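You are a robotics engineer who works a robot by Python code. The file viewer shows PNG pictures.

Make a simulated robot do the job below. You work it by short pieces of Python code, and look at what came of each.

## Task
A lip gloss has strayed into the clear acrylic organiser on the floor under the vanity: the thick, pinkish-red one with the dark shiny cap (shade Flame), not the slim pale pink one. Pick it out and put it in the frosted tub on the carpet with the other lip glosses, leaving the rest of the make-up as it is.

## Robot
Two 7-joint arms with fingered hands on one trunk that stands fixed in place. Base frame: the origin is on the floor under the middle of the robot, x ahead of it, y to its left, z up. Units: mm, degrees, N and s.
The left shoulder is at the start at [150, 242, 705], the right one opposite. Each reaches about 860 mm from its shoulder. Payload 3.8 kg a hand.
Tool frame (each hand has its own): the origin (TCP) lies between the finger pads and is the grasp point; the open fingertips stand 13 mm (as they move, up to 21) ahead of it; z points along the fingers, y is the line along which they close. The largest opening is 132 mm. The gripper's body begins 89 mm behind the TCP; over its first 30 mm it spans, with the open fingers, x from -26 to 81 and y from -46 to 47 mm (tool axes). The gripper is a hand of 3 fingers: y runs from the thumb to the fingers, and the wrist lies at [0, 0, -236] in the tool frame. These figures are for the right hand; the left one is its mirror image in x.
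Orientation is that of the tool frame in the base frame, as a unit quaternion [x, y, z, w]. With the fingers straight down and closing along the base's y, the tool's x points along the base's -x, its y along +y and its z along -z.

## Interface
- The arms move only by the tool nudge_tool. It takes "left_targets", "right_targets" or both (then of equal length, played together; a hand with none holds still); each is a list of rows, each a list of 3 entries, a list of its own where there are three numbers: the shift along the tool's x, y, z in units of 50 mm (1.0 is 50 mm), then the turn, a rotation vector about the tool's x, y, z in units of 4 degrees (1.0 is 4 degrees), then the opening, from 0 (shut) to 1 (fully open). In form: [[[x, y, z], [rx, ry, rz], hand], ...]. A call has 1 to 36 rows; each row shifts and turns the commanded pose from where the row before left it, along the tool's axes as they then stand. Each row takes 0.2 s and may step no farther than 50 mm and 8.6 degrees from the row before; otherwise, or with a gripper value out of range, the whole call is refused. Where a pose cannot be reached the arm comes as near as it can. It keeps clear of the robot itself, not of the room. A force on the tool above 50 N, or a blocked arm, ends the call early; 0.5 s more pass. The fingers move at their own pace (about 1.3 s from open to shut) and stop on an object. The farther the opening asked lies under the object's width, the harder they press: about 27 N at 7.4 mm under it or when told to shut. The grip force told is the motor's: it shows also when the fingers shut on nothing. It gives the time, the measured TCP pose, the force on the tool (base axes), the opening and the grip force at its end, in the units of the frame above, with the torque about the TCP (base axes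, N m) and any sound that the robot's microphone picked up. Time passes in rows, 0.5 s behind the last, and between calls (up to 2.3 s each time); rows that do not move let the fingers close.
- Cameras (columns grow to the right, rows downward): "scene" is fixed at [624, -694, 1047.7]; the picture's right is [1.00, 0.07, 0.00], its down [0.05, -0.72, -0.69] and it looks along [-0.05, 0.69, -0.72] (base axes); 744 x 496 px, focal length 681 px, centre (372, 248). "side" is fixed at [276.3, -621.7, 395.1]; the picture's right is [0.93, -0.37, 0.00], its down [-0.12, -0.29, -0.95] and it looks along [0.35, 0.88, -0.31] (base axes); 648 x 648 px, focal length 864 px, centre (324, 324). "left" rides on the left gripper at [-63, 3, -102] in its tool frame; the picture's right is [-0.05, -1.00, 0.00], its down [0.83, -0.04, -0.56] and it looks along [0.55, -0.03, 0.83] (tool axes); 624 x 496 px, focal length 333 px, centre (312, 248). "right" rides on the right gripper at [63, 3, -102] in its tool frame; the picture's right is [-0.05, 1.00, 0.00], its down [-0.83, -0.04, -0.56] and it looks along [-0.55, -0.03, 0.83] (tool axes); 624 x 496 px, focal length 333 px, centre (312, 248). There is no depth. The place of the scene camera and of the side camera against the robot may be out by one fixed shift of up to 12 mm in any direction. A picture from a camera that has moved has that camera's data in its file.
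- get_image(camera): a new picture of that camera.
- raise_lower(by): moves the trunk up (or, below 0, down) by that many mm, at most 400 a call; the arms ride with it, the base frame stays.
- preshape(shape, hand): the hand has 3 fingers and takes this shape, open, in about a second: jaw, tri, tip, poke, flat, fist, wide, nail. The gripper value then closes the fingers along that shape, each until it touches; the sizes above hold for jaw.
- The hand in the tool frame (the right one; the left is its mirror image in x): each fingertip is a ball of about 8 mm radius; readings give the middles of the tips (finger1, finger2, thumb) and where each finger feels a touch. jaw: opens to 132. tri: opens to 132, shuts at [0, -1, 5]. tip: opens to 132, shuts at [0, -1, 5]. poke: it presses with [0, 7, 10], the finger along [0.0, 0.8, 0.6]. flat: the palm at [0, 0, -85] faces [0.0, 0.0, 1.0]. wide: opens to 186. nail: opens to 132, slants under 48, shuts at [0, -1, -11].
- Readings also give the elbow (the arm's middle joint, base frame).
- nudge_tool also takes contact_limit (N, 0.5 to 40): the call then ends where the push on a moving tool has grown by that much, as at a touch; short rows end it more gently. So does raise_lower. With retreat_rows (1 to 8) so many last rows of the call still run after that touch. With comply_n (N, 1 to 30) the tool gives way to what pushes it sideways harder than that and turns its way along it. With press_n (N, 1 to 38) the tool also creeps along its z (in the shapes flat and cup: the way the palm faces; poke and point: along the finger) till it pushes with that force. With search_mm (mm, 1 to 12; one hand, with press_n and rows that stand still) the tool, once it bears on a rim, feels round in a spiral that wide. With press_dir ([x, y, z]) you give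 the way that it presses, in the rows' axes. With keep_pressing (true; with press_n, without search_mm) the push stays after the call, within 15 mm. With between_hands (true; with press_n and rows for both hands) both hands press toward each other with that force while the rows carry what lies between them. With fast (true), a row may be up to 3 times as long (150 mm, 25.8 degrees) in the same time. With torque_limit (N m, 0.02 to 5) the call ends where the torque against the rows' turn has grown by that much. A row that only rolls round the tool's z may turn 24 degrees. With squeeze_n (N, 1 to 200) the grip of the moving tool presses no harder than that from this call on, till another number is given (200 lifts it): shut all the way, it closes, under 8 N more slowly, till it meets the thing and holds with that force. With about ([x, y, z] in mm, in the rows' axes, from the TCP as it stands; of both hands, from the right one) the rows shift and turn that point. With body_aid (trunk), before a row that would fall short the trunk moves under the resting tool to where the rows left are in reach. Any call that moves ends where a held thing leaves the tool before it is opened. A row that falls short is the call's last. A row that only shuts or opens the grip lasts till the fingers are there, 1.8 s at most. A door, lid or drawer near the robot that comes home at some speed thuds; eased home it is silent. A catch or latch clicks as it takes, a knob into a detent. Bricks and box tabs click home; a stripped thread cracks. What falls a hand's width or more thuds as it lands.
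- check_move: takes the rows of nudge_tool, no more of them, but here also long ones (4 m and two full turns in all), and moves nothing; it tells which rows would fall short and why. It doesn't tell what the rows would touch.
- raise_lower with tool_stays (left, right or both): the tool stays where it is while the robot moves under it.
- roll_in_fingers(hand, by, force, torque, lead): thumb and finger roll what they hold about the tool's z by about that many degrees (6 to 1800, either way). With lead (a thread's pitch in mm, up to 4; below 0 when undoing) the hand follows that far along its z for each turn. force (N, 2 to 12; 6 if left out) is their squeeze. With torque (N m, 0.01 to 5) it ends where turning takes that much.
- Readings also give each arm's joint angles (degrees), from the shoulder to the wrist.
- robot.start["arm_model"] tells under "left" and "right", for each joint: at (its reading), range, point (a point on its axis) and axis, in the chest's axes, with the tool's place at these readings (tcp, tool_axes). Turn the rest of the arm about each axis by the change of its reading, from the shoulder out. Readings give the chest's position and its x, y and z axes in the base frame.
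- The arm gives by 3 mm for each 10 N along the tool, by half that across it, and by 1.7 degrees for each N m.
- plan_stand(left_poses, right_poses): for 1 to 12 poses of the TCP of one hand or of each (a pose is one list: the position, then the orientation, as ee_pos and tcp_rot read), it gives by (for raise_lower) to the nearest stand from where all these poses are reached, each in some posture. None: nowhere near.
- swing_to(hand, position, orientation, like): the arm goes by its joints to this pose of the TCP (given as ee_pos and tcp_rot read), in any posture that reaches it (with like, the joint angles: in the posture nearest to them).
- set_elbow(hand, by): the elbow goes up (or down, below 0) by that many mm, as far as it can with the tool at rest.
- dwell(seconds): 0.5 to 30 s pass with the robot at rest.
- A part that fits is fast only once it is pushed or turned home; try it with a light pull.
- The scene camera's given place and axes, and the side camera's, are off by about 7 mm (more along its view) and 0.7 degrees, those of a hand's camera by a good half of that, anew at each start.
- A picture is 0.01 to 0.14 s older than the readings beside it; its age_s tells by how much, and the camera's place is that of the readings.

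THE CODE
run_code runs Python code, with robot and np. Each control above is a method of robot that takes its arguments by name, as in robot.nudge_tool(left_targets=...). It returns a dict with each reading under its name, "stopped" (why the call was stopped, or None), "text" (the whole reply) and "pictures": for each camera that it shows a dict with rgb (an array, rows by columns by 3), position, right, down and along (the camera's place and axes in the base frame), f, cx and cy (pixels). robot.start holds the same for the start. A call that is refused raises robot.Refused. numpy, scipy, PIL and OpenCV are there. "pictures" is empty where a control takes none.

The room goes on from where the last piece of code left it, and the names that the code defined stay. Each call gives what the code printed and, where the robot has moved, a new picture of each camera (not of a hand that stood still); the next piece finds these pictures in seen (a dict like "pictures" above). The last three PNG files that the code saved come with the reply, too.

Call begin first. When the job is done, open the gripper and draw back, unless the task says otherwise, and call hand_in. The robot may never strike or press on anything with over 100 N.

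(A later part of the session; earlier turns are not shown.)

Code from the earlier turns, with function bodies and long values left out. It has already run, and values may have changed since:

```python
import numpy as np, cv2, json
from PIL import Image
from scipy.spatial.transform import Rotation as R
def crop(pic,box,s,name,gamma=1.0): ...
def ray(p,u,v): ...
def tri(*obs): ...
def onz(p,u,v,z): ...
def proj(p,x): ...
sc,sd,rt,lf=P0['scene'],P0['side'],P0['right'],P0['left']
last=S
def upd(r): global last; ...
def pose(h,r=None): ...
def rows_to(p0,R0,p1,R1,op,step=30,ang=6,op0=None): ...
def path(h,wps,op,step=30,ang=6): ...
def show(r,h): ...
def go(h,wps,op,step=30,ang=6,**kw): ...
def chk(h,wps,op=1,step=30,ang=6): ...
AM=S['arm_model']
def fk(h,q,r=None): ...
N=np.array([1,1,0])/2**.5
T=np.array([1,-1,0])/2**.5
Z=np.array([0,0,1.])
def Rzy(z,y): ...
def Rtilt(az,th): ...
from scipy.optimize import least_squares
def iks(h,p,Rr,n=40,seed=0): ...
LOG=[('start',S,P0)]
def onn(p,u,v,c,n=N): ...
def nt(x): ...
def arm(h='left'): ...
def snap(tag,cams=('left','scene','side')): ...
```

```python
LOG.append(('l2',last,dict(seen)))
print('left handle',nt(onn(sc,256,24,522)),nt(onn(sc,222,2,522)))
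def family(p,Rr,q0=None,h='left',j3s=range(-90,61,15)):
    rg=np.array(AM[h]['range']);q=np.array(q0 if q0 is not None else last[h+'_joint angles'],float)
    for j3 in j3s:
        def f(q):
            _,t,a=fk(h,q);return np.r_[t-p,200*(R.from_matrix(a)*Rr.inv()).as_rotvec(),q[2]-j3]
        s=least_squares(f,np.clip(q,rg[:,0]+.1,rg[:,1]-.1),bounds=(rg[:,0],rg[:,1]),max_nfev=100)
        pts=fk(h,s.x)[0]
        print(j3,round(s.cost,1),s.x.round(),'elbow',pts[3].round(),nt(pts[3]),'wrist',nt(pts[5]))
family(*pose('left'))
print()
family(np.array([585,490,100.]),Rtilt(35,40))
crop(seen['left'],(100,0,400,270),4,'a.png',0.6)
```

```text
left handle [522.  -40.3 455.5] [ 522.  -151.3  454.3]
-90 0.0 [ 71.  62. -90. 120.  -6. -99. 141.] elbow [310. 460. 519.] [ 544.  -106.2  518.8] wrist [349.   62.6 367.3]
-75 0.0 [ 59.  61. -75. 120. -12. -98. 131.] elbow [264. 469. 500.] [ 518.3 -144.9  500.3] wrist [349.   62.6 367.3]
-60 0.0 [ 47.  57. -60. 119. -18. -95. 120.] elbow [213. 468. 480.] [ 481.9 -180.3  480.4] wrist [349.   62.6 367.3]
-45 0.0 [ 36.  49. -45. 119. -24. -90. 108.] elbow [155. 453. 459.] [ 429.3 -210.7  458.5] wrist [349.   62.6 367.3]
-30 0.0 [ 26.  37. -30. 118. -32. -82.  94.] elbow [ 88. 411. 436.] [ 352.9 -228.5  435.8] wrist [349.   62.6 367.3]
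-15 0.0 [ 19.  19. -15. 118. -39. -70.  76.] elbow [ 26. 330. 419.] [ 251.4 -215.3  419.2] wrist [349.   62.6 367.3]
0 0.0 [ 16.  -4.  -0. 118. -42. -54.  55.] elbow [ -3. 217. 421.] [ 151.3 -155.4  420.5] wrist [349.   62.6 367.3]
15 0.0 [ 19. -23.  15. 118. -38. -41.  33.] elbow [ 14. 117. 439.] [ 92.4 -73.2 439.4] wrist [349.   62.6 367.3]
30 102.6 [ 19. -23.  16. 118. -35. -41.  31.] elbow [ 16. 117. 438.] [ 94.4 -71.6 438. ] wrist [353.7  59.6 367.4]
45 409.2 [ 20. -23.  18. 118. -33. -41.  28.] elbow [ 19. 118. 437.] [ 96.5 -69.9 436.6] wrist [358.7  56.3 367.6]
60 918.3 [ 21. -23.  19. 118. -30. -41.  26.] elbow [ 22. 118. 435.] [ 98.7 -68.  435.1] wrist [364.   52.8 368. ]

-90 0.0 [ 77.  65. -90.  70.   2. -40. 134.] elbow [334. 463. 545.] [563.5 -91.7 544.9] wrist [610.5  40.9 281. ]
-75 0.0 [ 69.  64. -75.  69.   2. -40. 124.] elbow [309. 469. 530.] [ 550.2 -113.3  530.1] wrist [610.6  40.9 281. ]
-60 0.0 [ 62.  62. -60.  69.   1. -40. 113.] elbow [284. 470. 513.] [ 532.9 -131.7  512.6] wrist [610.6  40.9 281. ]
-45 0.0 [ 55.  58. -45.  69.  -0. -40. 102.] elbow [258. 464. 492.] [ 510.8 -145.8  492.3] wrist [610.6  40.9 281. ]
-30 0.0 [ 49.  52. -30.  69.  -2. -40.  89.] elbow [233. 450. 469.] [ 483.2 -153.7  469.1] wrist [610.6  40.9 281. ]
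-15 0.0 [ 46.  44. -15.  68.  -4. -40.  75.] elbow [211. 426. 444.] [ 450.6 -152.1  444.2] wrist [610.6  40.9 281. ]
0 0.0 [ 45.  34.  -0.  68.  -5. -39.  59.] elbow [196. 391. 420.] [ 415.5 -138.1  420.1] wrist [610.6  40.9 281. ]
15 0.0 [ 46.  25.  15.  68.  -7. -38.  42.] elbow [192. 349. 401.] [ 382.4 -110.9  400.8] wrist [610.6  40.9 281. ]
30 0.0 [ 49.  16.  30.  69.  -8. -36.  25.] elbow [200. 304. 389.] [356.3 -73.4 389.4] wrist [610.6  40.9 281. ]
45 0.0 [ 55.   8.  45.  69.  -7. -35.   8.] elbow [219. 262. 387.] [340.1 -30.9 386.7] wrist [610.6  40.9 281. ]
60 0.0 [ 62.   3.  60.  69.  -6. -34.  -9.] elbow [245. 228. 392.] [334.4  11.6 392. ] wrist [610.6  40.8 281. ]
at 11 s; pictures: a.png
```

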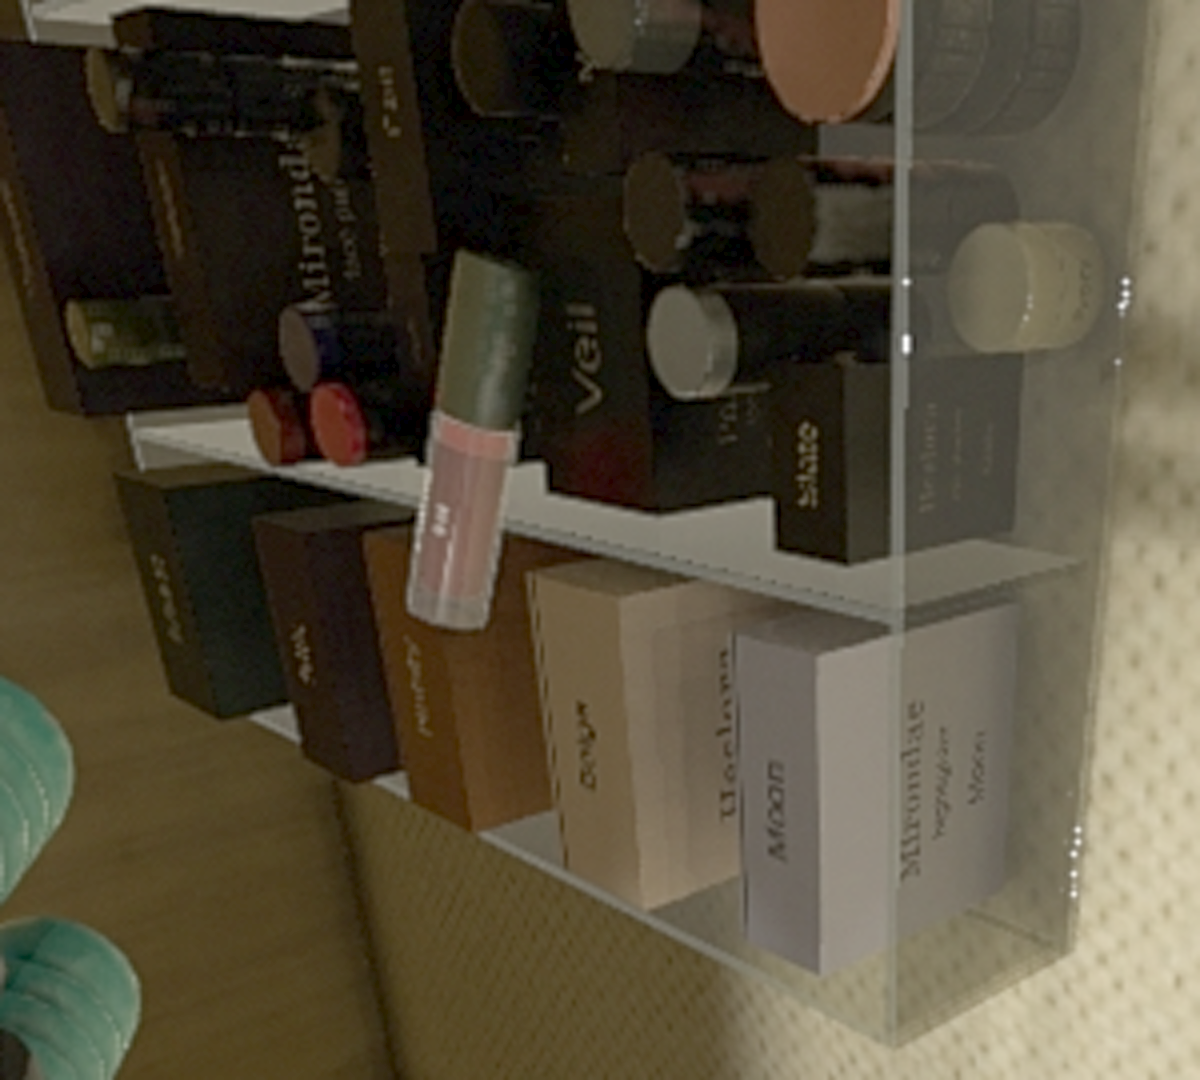

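```python
r=upd(robot.set_elbow(hand='left',by=-45));show(r,'left');arm()
r=upd(robot.preshape(shape='tip',hand='left'));show(r,'left');arm()
```

```text
stopped None clock 11.9
  left_ee_pos [419.5, 309.4, 200.4]
  left_tcp_rot [0.39, 0.838, 0.344, 0.163]
  left_contact_force [-0.5, 1.0, 0.8]
  left_moment [-0.03, 0.01, 0.01]
  left_gripper_width 132.0
  left_grasp_force 0.1
  left_shape jaw
  left_fingertips [[-12.0, 73.6, 5.3], [11.9, 73.9, 5.5], [0.0, -74.6, 3.6]]
  left_joint angles [24.6, 34.5, -27.6, 118.5, -32.5, -80.8, 91.0]
  left_elbow [77.6, 404.5, 433.7]
  chest position [127.7, 0.2, 725.2]
 n,t,z elbow [ 339.1 -229.7  432.7] wrist [349.5  62.1 367.9] tcp [515.4  77.9 200.4]
stopped None clock 12.8
  left_ee_pos [419.7, 308.8, 200.5]
  left_tcp_rot [0.391, 0.838, 0.344, 0.164]
  left_contact_force [0.2, -0.4, 0.3]
  left_moment [0.02, -0.02, 0.01]
  left_gripper_width 132.0
  left_grasp_force 0.0
  left_shape tip
  left_fingertips [[-12.0, 73.6, 5.3], [11.9, 73.9, 5.5], [0.0, -74.6, 3.6]]
  left_joint angles [24.7, 34.6, -27.8, 118.5, -32.6, -80.8, 91.2]
  left_elbow [77.6, 404.5, 433.7]
  chest position [127.6, 0.2, 725.2]
 n,t,z elbow [ 339.8 -229.6  432.8] wrist [349.   62.3 367.9] tcp [515.1  78.4 200.5]
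at 13 s; pictures: scene, side
```

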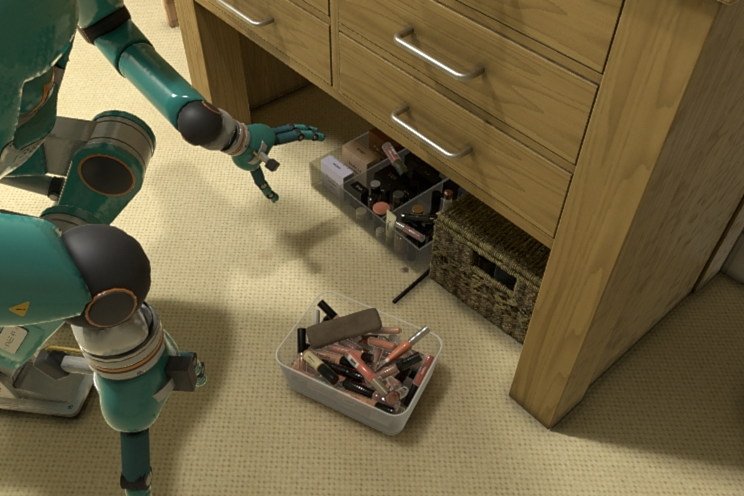

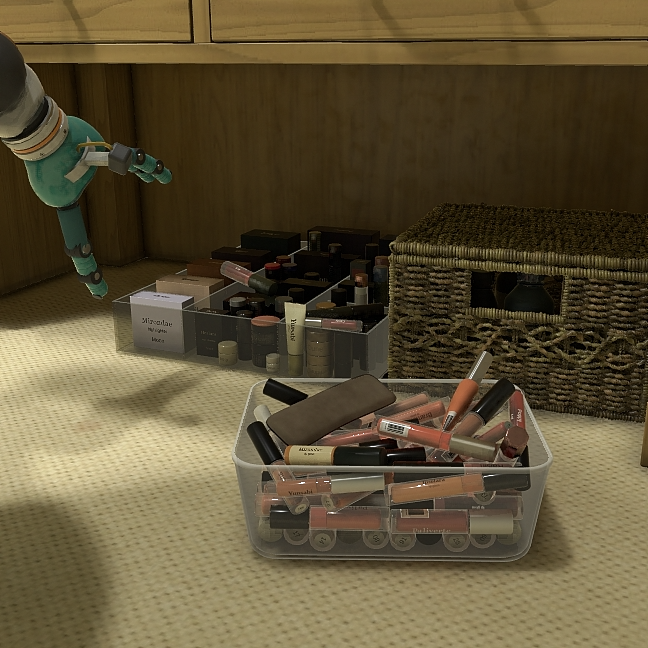

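```python
def B(n,t,z): return n*N+t*T+z*Z
r=go('left',[(B(580,130,190),Rtilt(40,45))],0.6,step=15,ang=4);arm()
pA=snap('A')
r=go('left',[(B(650,60,180),Rtilt(40,45))],0.6,step=15,ang=4);arm()
pB=snap('B')
crop(pA['left'],(0,0,624,496),2,'a.png',0.6)
crop(pB['left'],(0,0,624,496),2,'b.png',0.6)
```

```text
stopped None clock 14.4
  left_ee_pos [503.5, 319.2, 191.7]
  left_tcp_rot [0.391, 0.836, 0.348, 0.163]
  left_contact_force [-0.5, -0.1, -0.5]
  left_moment [0.02, 0.0, 0.0]
  left_gripper_width 76.5
  left_grasp_force 0.1
  left_shape tip
  left_fingertips [[-12.3, 44.5, 5.3], [12.0, 44.7, 5.9], [0.3, -48.0, 4.4]]
  left_joint angles [36.0, 34.2, -23.8, 108.1, -25.4, -78.2, 86.9]
  left_elbow [142.4, 390.9, 416.3]
  chest position [127.6, 0.2, 725.1]
 n,t,z elbow [ 376.5 -176.4  416.7] wrist [414.8 114.3 357.8] tcp [581.7 130.3 191.7]
stopped None clock 16.2
  left_ee_pos [500.8, 416.1, 178.8]
  left_tcp_rot [0.387, 0.838, 0.349, 0.161]
  left_contact_force [-0.5, 0.7, 1.3]
  left_moment [-0.02, 0.02, -0.01]
  left_gripper_width 78.5
  left_grasp_force 0.1
  left_shape tip
  left_fingertips [[-12.3, 47.0, 5.3], [12.7, 46.8, 4.8], [-0.3, -48.9, 4.5]]
  left_joint angles [30.1, 42.9, -16.0, 104.1, -18.0, -66.0, 88.3]
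  left_elbow [125.0, 439.8, 451.5]
  chest position [127.4, 0.2, 726.1]
 n,t,z elbow [ 399.6 -222.5  450.2] wrist [481.5  45.5 345.7] tcp [648.3  59.9 178.8]
at 16 s; pictures: scene, left, side, a.png, b.png
```

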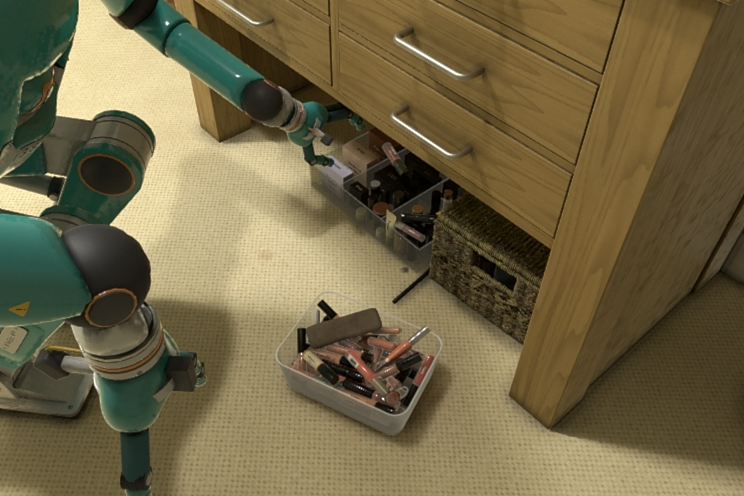

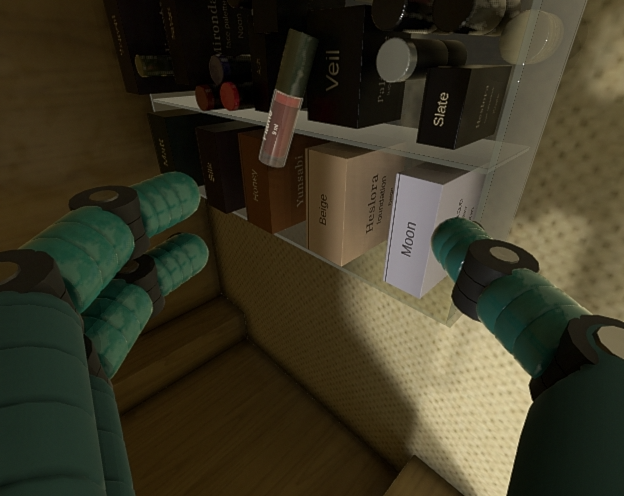

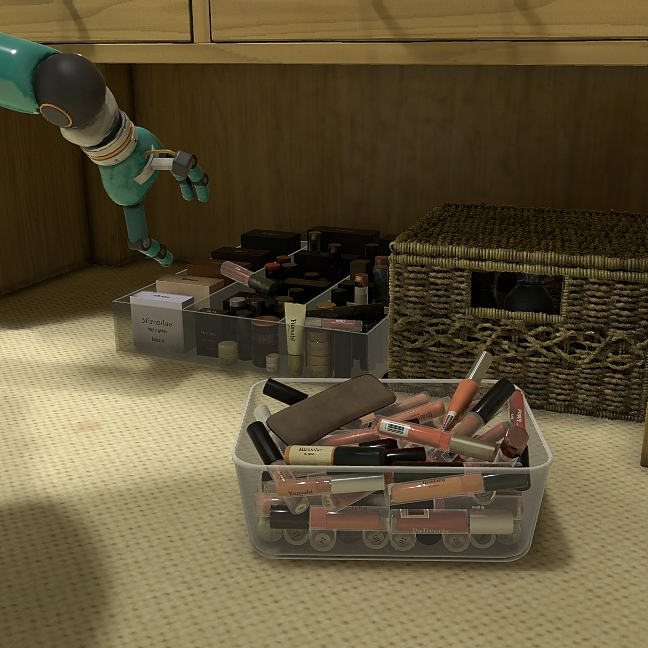

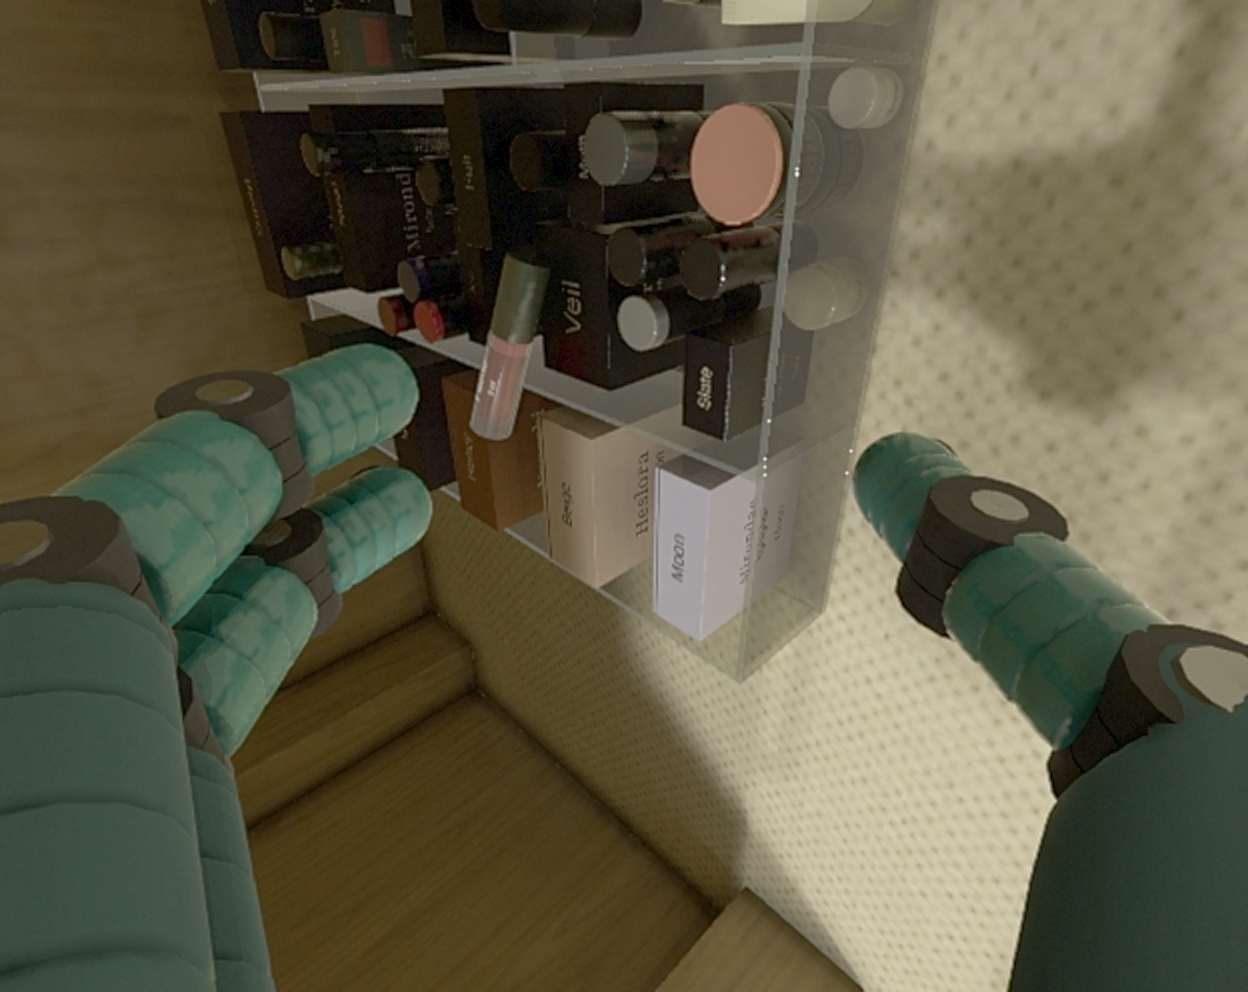

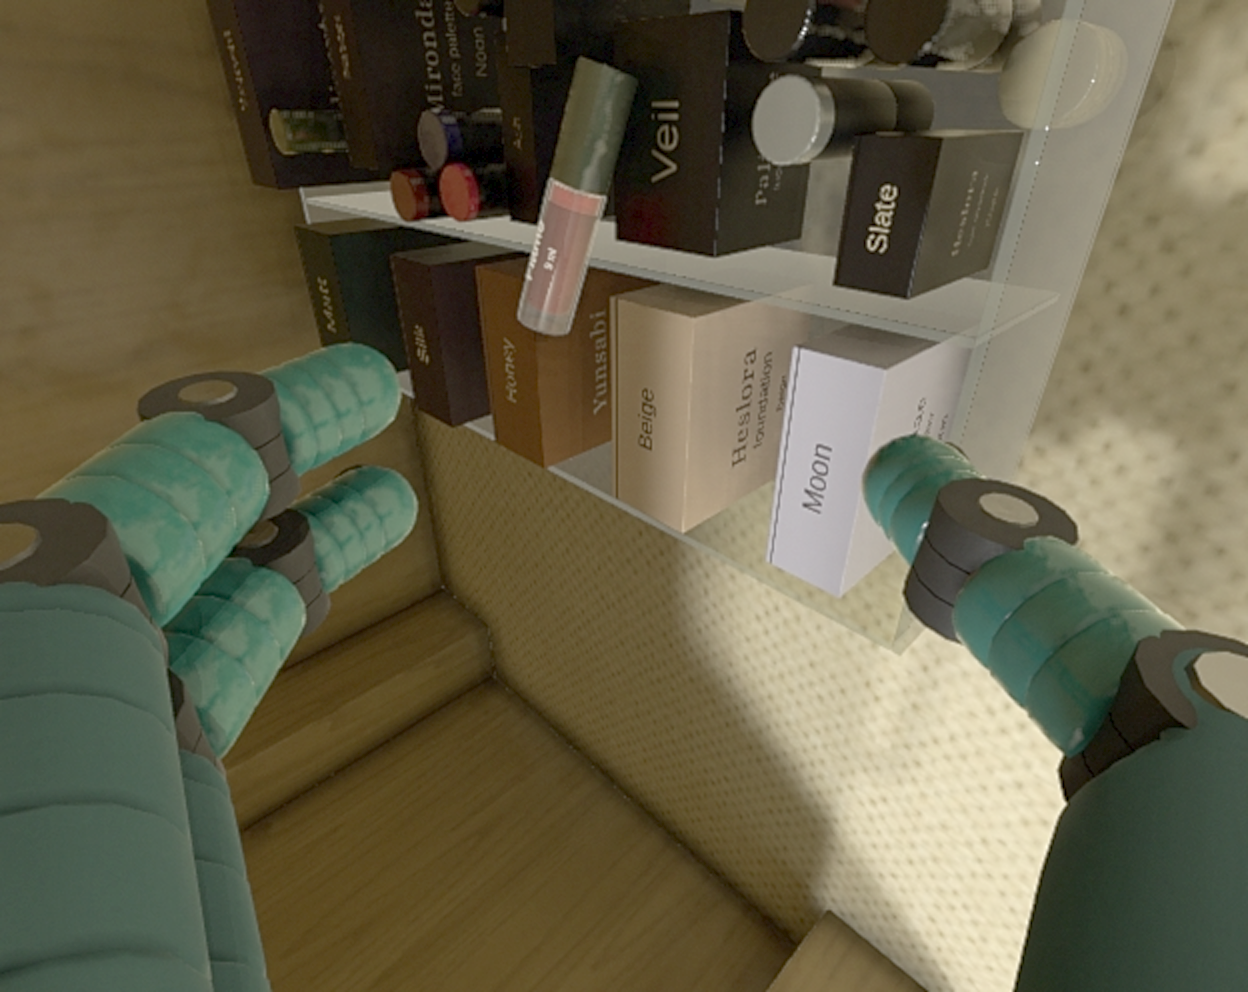

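```python
L2=[e for e in LOG if e[0]=='l2'][0][2]['left'];LA=pA['left'];LB=pB['left']
def t3(name,a,b,c):
    obs=[]
    if a: obs.append((L2,100+a[0]/4-.5+.125,a[1]/4-.5+.125))
    if b: obs.append((LA,b[0]/2-.25,b[1]/2-.25))
    if c: obs.append((LB,c[0]/2-.25,c[1]/2-.25))
    x,res=tri(*obs);print(name,x,nt(x),res);return x
pe=t3('pink end',(447,612),(492,428),(543,322))
pj=t3('junction',(475,425),(510,342),(577,192))
pc=t3('cap end',(497,265),(527,260),(607,72))
print(np.linalg.norm(pc-pe),(pc-pe)/np.linalg.norm(pc-pe))
t3('Moon front-left top',(822,975),(700,640),(840,597))
t3('Moon front-right top',(820,655),(712,490),(886,368))
t3('Beige front-left top',(645,908),(597,587),(683,533))
t3('Beige front-right top',(620,600),(590,441),(692,320))
t3('Beige back-right top',(530,573),(545,413),(613,297))
t3('Honey front-left top',(470,830),(497,529),(546,466))
t3('Honey back-right top',(364,537),(443,378),(477,266))
t3('Veil front-left top',(655,512),(612,387),(716,255))
t3('Veil back-left top',(550,492),(548,364),(617,238))
t3('Veil front-right top',None,(610,235),(727,13))
t3('silver top',(683,340),(638,322),(785,120))
t3('red top',(337,425),(428,321),(458,192))
t3('blue top',(298,348),(410,278),(432,138))
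t3('Slate front-left',(848,562),(727,440),(908,297))
t3('org FL top',(895,1045),(742,682),(897,655))
t3('divider front',(900,615),(765,470),(972,338))
t3('Ash back-left',None,(470,335),(511,217))
```

```text
pink end [579.5 516.6  95.4] [775.1  44.5  95.4] [0.4, 0.4, 0.6]
junction [602.1 473.1  88.6] [760.3  91.2  88.6] [1.5, 1.1, 1.1]
cap end [624.4 445.6  77.9] [756.6 126.4  77.9] [1.0, 1.0, 1.7]
85.8094400401261 [ 0.52325245 -0.82741479 -0.20394027]
Moon front-left top [439.4 470.8  83.4] [643.6 -22.2  83.4] [0.8, 0.7, 0.6]
Moon front-right top [494.3 417.   81.2] [644.4  54.7  81.2] [0.9, 0.5, 0.4]
Beige front-left top [482.7 516.4  88.5] [706.5 -23.8  88.5] [0.7, 0.7, 0.8]
Beige front-right top [541.  461.   86.6] [708.5  56.6  86.6] [1.3, 1.2, 0.7]
Beige back-right top [568.6 487.6  84.3] [746.8  57.3  84.3] [1.1, 1.3, 1.0]
Honey front-left top [538.  566.9  95.3] [781.3 -20.4  95.3] [0.2, 1.3, 1.3]
Honey back-right top [623.2 541.7  91.3] [823.7  57.6  91.3] [0.1, 0.8, 0.9]
Veil front-left top [558.5 454.4  66.6] [716.2  73.6  66.6] [0.7, 0.7, 1.4]
Veil back-left top [592.9 490.3  64. ] [765.9  72.5  64. ] [0.6, 0.3, 0.8]
Veil front-right top [607.9 411.4  61.8] [720.8 138.9  61.8] [0.1, 0.1]
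silver top [564.6 404.6  80.4] [685.3 113.1  80.4] [1.2, 0.8, 1.0]
red top [653.8 533.1  86.3] [839.3  85.3  86.3] [0.8, 0.9, 1.1]
blue top [681.1 532.9  83.8] [858.4 104.8  83.8] [0.8, 0.3, 1.0]
Slate front-left [508.2 407.1  69.6] [647.2  71.5  69.6] [1.1, 0.5, 0.8]
org FL top [415.3 464.8  80.1] [622.3 -35.   80.1] [1.2, 0.1, 1.2]
divider front [490.  398.1  72.2] [628.   65.   72.2] [0.7, 1.0, 0.9]
Ash back-left [641.9 538.   64.2] [834.3  73.5  64.2] [1.1, 1.1]
at 16 s; pictures: none, as the robot has not moved
```

```python
def hold(op,n=1,**kw):
    r=upd(robot.nudge_tool(left_targets=[[[0,0,0],[0,0,0],op]]*n,**kw));show(r,'left');return r
hold(0.28,2);p1=snap('tip28')
r=upd(robot.preshape(shape='jaw',hand='left'));show(r,'left')
hold(0.28,2);p2=snap('jaw28')
a=np.hstack([p1['side']['rgb'][100:290,80:250],p2['side']['rgb'][100:290,80:250]])
Image.fromarray(cv2.resize(a,None,fx=4,fy=4,interpolation=cv2.INTER_CUBIC)).save('a.png')
Image.fromarray(np.hstack([p1['left']['rgb'],p2['left']['rgb']])).save('b.png')
```

```text
stopped None clock 17.8
  left_ee_pos [500.9, 415.7, 178.9]
  left_tcp_rot [0.387, 0.838, 0.349, 0.161]
  left_contact_force [-0.3, -0.1, -0.7]
  left_mean force [0.0, -0.07, -0.33]
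  left_moment [0.0, 0.0, 0.0]
  left_gripper_width 36.1
  left_grasp_force 0.0
  left_shape tip
  left_fingertips [[-11.5, 25.8, 5.5], [12.1, 25.6, 5.5], [0.2, -27.1, 3.0]]
  left_joint angles [30.1, 42.8, -16.1, 104.1, -18.1, -66.1, 88.3]
  left_elbow [126.9, 440.7, 448.6]
  chest position [127.4, 0.2, 726.1]
stopped None clock 18.7
  left_ee_pos [500.9, 415.8, 178.9]
  left_tcp_rot [0.387, 0.838, 0.349, 0.161]
  left_contact_force [0.2, -0.7, 0.6]
  left_moment [-0.02, -0.02, -0.01]
  left_gripper_width 131.6
  left_grasp_force 0.0
  left_shape jaw
  left_fingertips [[-12.2, 72.8, 5.5], [11.8, 72.4, 6.4], [-0.7, -73.5, 4.9]]
  left_joint angles [30.1, 42.8, -16.1, 104.1, -18.1, -66.1, 88.3]
  left_elbow [126.9, 440.7, 448.6]
  chest position [127.4, 0.2, 726.1]
stopped None clock 21.1
  left_ee_pos [500.9, 415.8, 178.9]
  left_tcp_rot [0.387, 0.838, 0.349, 0.161]
  left_contact_force [0.4, -0.7, 0.1]
  left_mean force [-0.09, -0.12, -0.16]
  left_moment [-0.01, 0.03, 0.01]
  left_gripper_width 35.6
  left_grasp_force 0.0
  left_shape jaw
  left_fingertips [[-11.7, 25.3, 4.6], [12.0, 26.2, 5.3], [-0.3, -26.9, 3.9]]
  left_joint angles [30.1, 42.8, -16.1, 104.1, -18.1, -66.1, 88.3]
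  left_elbow [126.9, 440.7, 448.6]
  chest position [127.4, 0.2, 726.1]
at 21 s; pictures: scene, left, side, a.png, b.png
```

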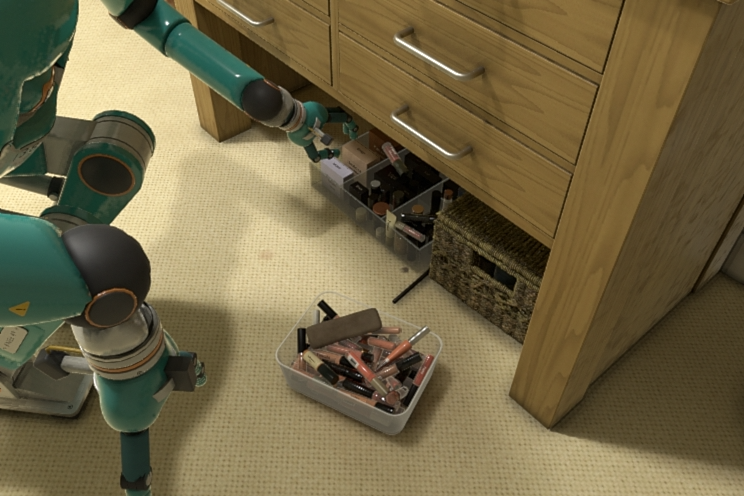

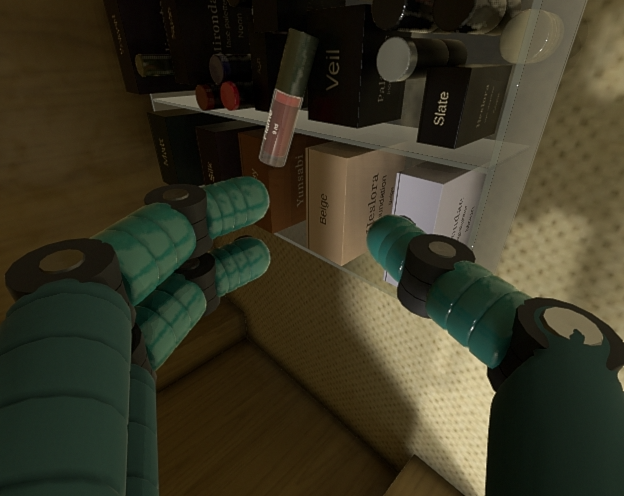

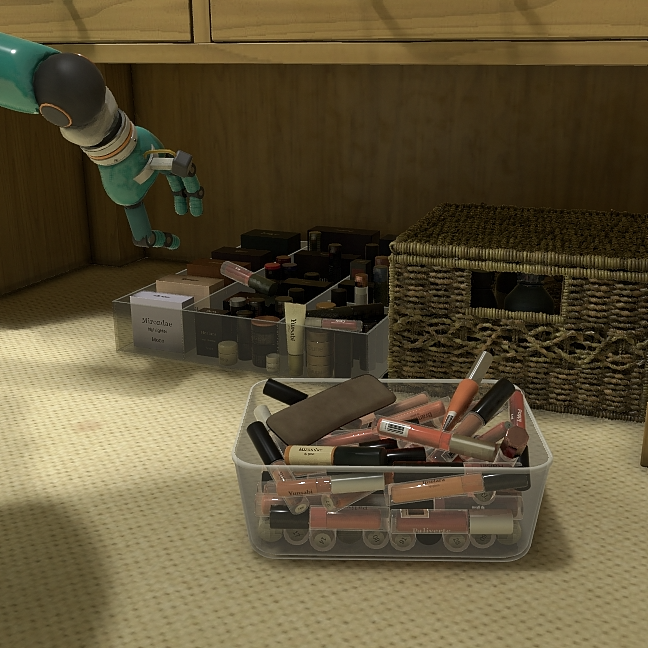

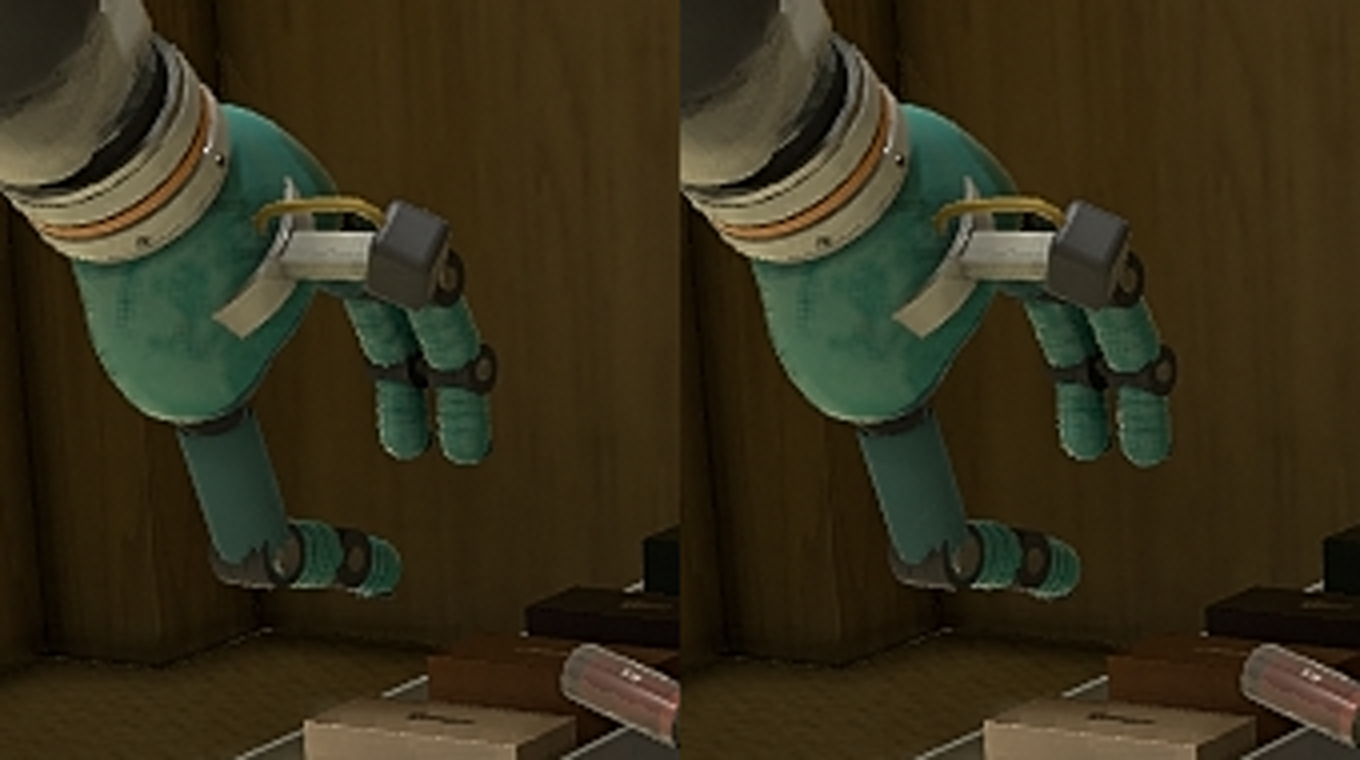

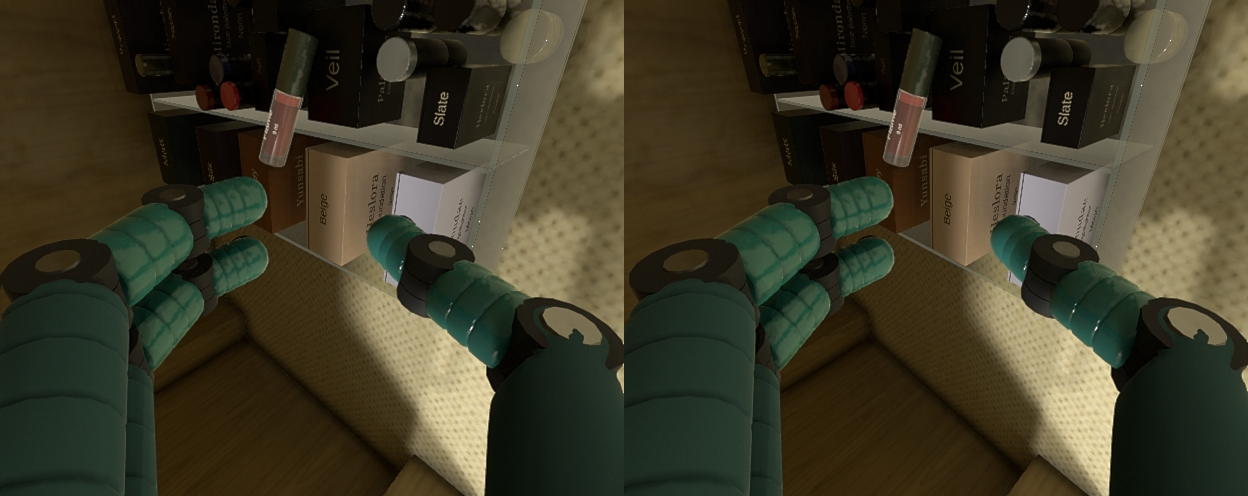

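```python
def tool_pt(pic,u,v,x,r=None):
    p,Rr=pose('left',r);o,d=ray(pic,u,v);o=Rr.inv().apply(o-p);d=Rr.inv().apply(d)
    return (o+d*(x-o[0])/d[0]).round(1)
q=p2['left']
print('thumb dip',tool_pt(q,441,248,-10),'pip',tool_pt(q,573,325,-12),'tip',tool_pt(q,392,238,0))
print('finger dip',tool_pt(q,173,194,-22),'pip',tool_pt(q,62,260,-24),'tip',tool_pt(q,244,200,-12))
p,Rr=pose('left');print('cam in tool',Rr.inv().apply(q['position']-p),Rr.inv().apply(q['along']))
for tp in last['left_fingertips']: print(proj(q,p+Rr.apply(tp)))
r=upd(robot.raise_lower(by=-25,tool_stays='left'));show(r,'left');arm();print(r['trunk travel left (down, up)'],r['chest axes'])
```

```text
thumb dip [-10.  -38.4 -22.2] pip [-12.  -56.2 -53.4] tip [  0.  -30.   -1.3]
finger dip [-22.   38.1 -19.3] pip [-24.   46.3 -53.4] tip [-12.   22.5  -0.5]
cam in tool [ -62.24523899    2.30144378 -103.31719886] [ 0.55467144 -0.03038286  0.83153435]
[238.51839433 194.0744779 ]
[240.80554534 248.79968789]
[380.95093319 229.48173522]
stopped None clock 22.9
  left_ee_pos [500.8, 415.9, 178.9]
  left_tcp_rot [0.387, 0.839, 0.349, 0.16]
  left_contact_force [0.0, -0.4, -0.5]
  left_moment [-0.01, 0.03, 0.03]
  left_gripper_width 36.1
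  left_grasp_force 0.1
  left_shape jaw
  left_fingertips [[-11.7, 25.3, 4.6], [12.0, 26.2, 5.3], [-0.3, -26.9, 3.9]]
  left_joint angles [29.0, 44.6, -15.6, 107.9, -16.6, -68.6, 88.0]
  left_elbow [125.4, 449.7, 442.3]
  chest position [129.6, 0.7, 709.8]
 n,t,z elbow [ 405.7 -228.9  440.9] wrist [481.1  44.6 345.9] tcp [648.2  60.  178.9]
[0.0, 482.0] [[0.675, 0.0, -0.7379], [0.0, 1.0, 0.0], [0.7379, 0.0, 0.675]]
at 23 s; pictures: scene, right, side
```

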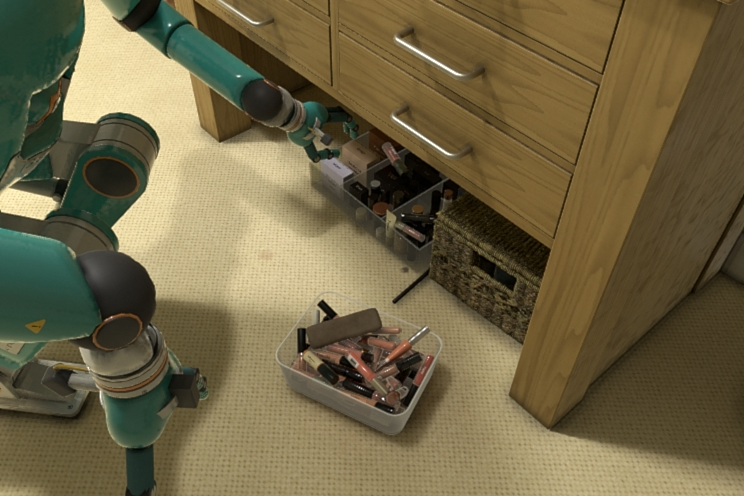

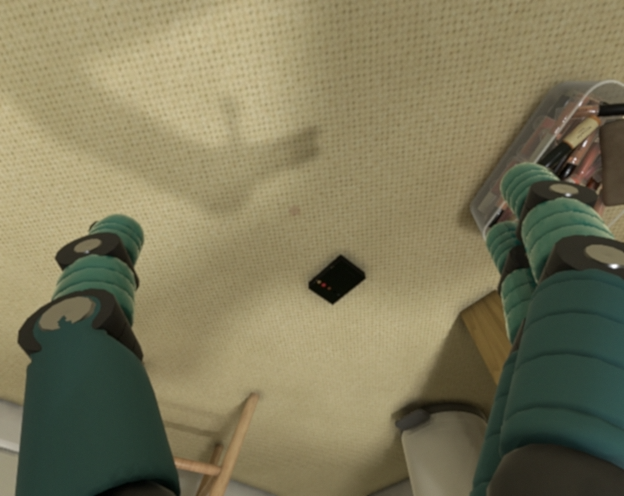

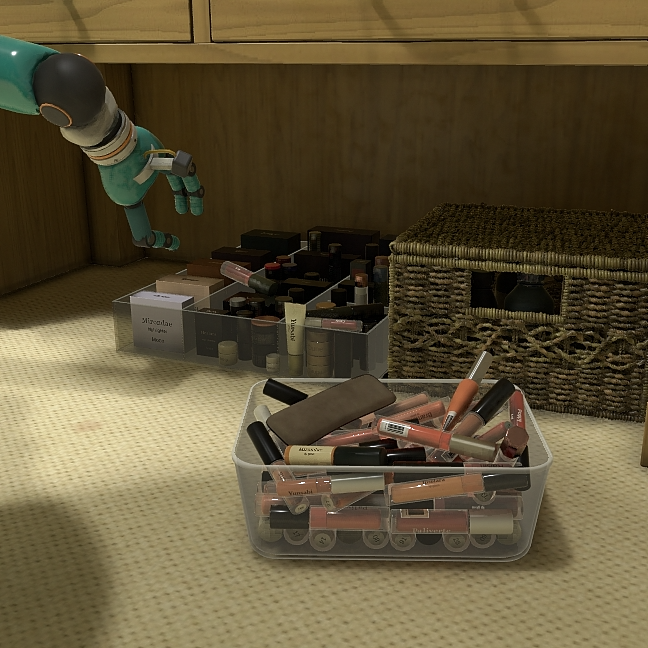

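```python
def circ_pts(c,rad,o,n=40):
    d=c-o;D=np.linalg.norm(d);d/=D;u=np.cross(d,[0.3,0.2,1]);u/=np.linalg.norm(u);v=np.cross(d,u)
    rr=rad*np.sqrt(1-(rad/D)**2);cc=c-d*rad**2/D
    return [cc+rr*(np.cos(a)*u+np.sin(a)*v) for a in np.linspace(0,2*np.pi,n)]
def overlay(pic,box,s,name,polys,gamma=.7):
    im=pic['rgb'][box[1]:box[3],box[0]:box[2]]
    im=cv2.resize(im,None,fx=s,fy=s,interpolation=cv2.INTER_CUBIC)
    im=np.ascontiguousarray((255*(im/255.)**gamma).astype(np.uint8))
    for pl,col in polys:
        uv=np.array([(proj(pic,x)+.5-box[:2])*s for x in pl]).round().astype(np.int32)
        if len(uv)==1: cv2.circle(im,tuple(int(t) for t in uv[0]),3,col,-1)
        else: cv2.polylines(im,[uv],False,col,1,cv2.LINE_AA)
    if name: Image.fromarray(im).save(name)
    return im
def tips(r): 
    p,Rr=pose('left',r);return [p+Rr.apply(t) for t in r['left_fingertips']]
e=[e for e in LOG if e[0]=='jaw28'][0]
overlay(e[2]['left'],(190,150,450,310),5,'a.png',[(circ_pts(c,8,e[2]['left']['position']),(255,0,0)) for c in tips(e[1])])
e=[e for e in LOG if e[0]=='l2'][0]
overlay(e[2]['left'],(40,150,600,310),2.5,'b.png',[(circ_pts(c,8,e[2]['left']['position']),(255,0,0)) for c in tips(e[1])])
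```

```text
at 23 s; pictures: a.png, b.png
```

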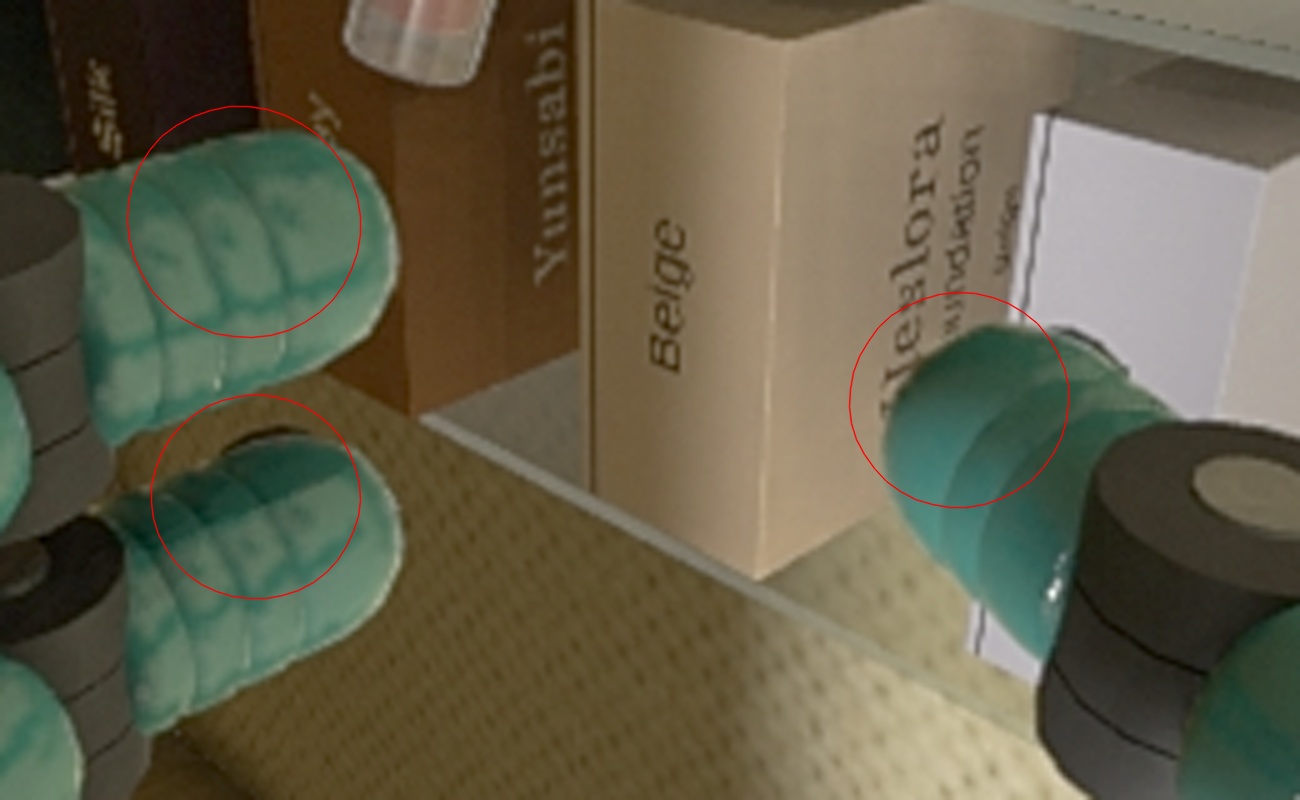

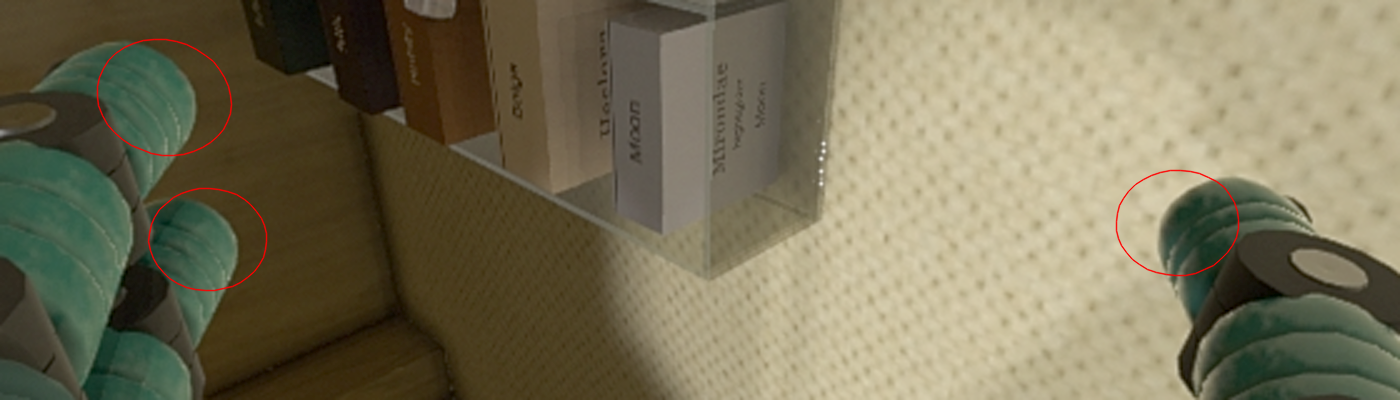

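```python
def tipsh(r,h):
    p,Rr=pose(h,r);return [p+Rr.apply(t) for t in r[h+'_fingertips']]
def get(tag): return [e for e in LOG if e[0]==tag][0]
def tiles(cam,items,half=30,s=5):
    out=[]
    for tag,h,idx in items:
        e=get(tag);pic=e[2][cam];tp=tipsh(e[1],h)
        c=np.mean([proj(pic,tp[i]) for i in idx],0).round().astype(int)
        x0=max(0,c[0]-half);y0=max(0,c[1]-half)
        im=overlay(pic,np.array((x0,y0,x0+2*half,y0+2*half)),s,None,[(circ_pts(tp[i],8,pic['position']),(255,0,0)) for i in idx])
        print(tag,h,idx,(x0,y0),[proj(pic,tp[i]).round(1) for i in idx]);out.append(im)
    return out
o=tiles('side',[('start','right',[2]),('start','right',[0,1]),('start','left',[0,1,2]),('l1','left',[0,1,2]),('l2','left',[2]),('A','left',[0,1]),('A','left',[2]),('jaw28','left',[0,1,2])])
Image.fromarray(np.vstack([np.hstack(o[:4]),np.hstack(o[4:])])).save('a.png')
o=tiles('scene',[('start','right',[2]),('start','left',[0,1]),('start','left',[2]),('l1','left',[2]),('l2','left',[2]),('l2','left',[0,1]),('A','left',[0,1]),('jaw28','left',[0,1,2])])
Image.fromarray(np.vstack([np.hstack(o[:4]),np.hstack(o[4:])])).save('b.png')
```

```text
start right [2] (np.int64(385), np.int64(131)) [array([415.1, 161. ])]
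start right [0, 1] (np.int64(300), np.int64(110)) [array([316.5, 140.1]), array([342.5, 139.3])]
start left [0, 1, 2] (np.int64(36), np.int64(67)) [array([72.3, 94.5]), array([49.5, 95.2]), array([ 77.6, 101.4])]
l1 left [0, 1, 2] (np.int64(25), np.int64(157)) [array([ 61.5, 179.1]), array([ 38.1, 180.5]), array([ 64.7, 201. ])]
l2 left [2] (np.int64(68), np.int64(263)) [array([ 97.6, 292.7])]
A left [0, 1] (np.int64(187), np.int64(173)) [array([225.5, 203.5]), array([208.4, 201.9])]
A left [2] (np.int64(154), np.int64(240)) [array([184.5, 270. ])]
jaw28 left [0, 1, 2] (np.int64(153), np.int64(194)) [array([196. , 213.3]), array([181. , 211.4]), array([171.7, 247.3])]
start right [2] (np.int64(314), np.int64(277)) [array([344.3, 307. ])]
start left [0, 1] (np.int64(250), np.int64(55)) [array([285.9,  85.3]), array([273.3,  84.8])]
start left [2] (np.int64(235), np.int64(102)) [array([265.2, 132.5])]
l1 left [2] (np.int64(223), np.int64(156)) [array([252.8, 186.2])]
l2 left [2] (np.int64(254), np.int64(173)) [array([284.3, 202.6])]
l2 left [0, 1] (np.int64(297), np.int64(110)) [array([330.5, 143.5]), array([323.8, 137.3])]
A left [0, 1] (np.int64(333), np.int64(125)) [array([366.3, 158.5]), array([359.3, 152. ])]
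jaw28 left [0, 1, 2] (np.int64(325), np.int64(115)) [array([363. , 140.9]), array([356.8, 134.9]), array([345.3, 158.9])]
at 23 s; pictures: a.png, b.png
```

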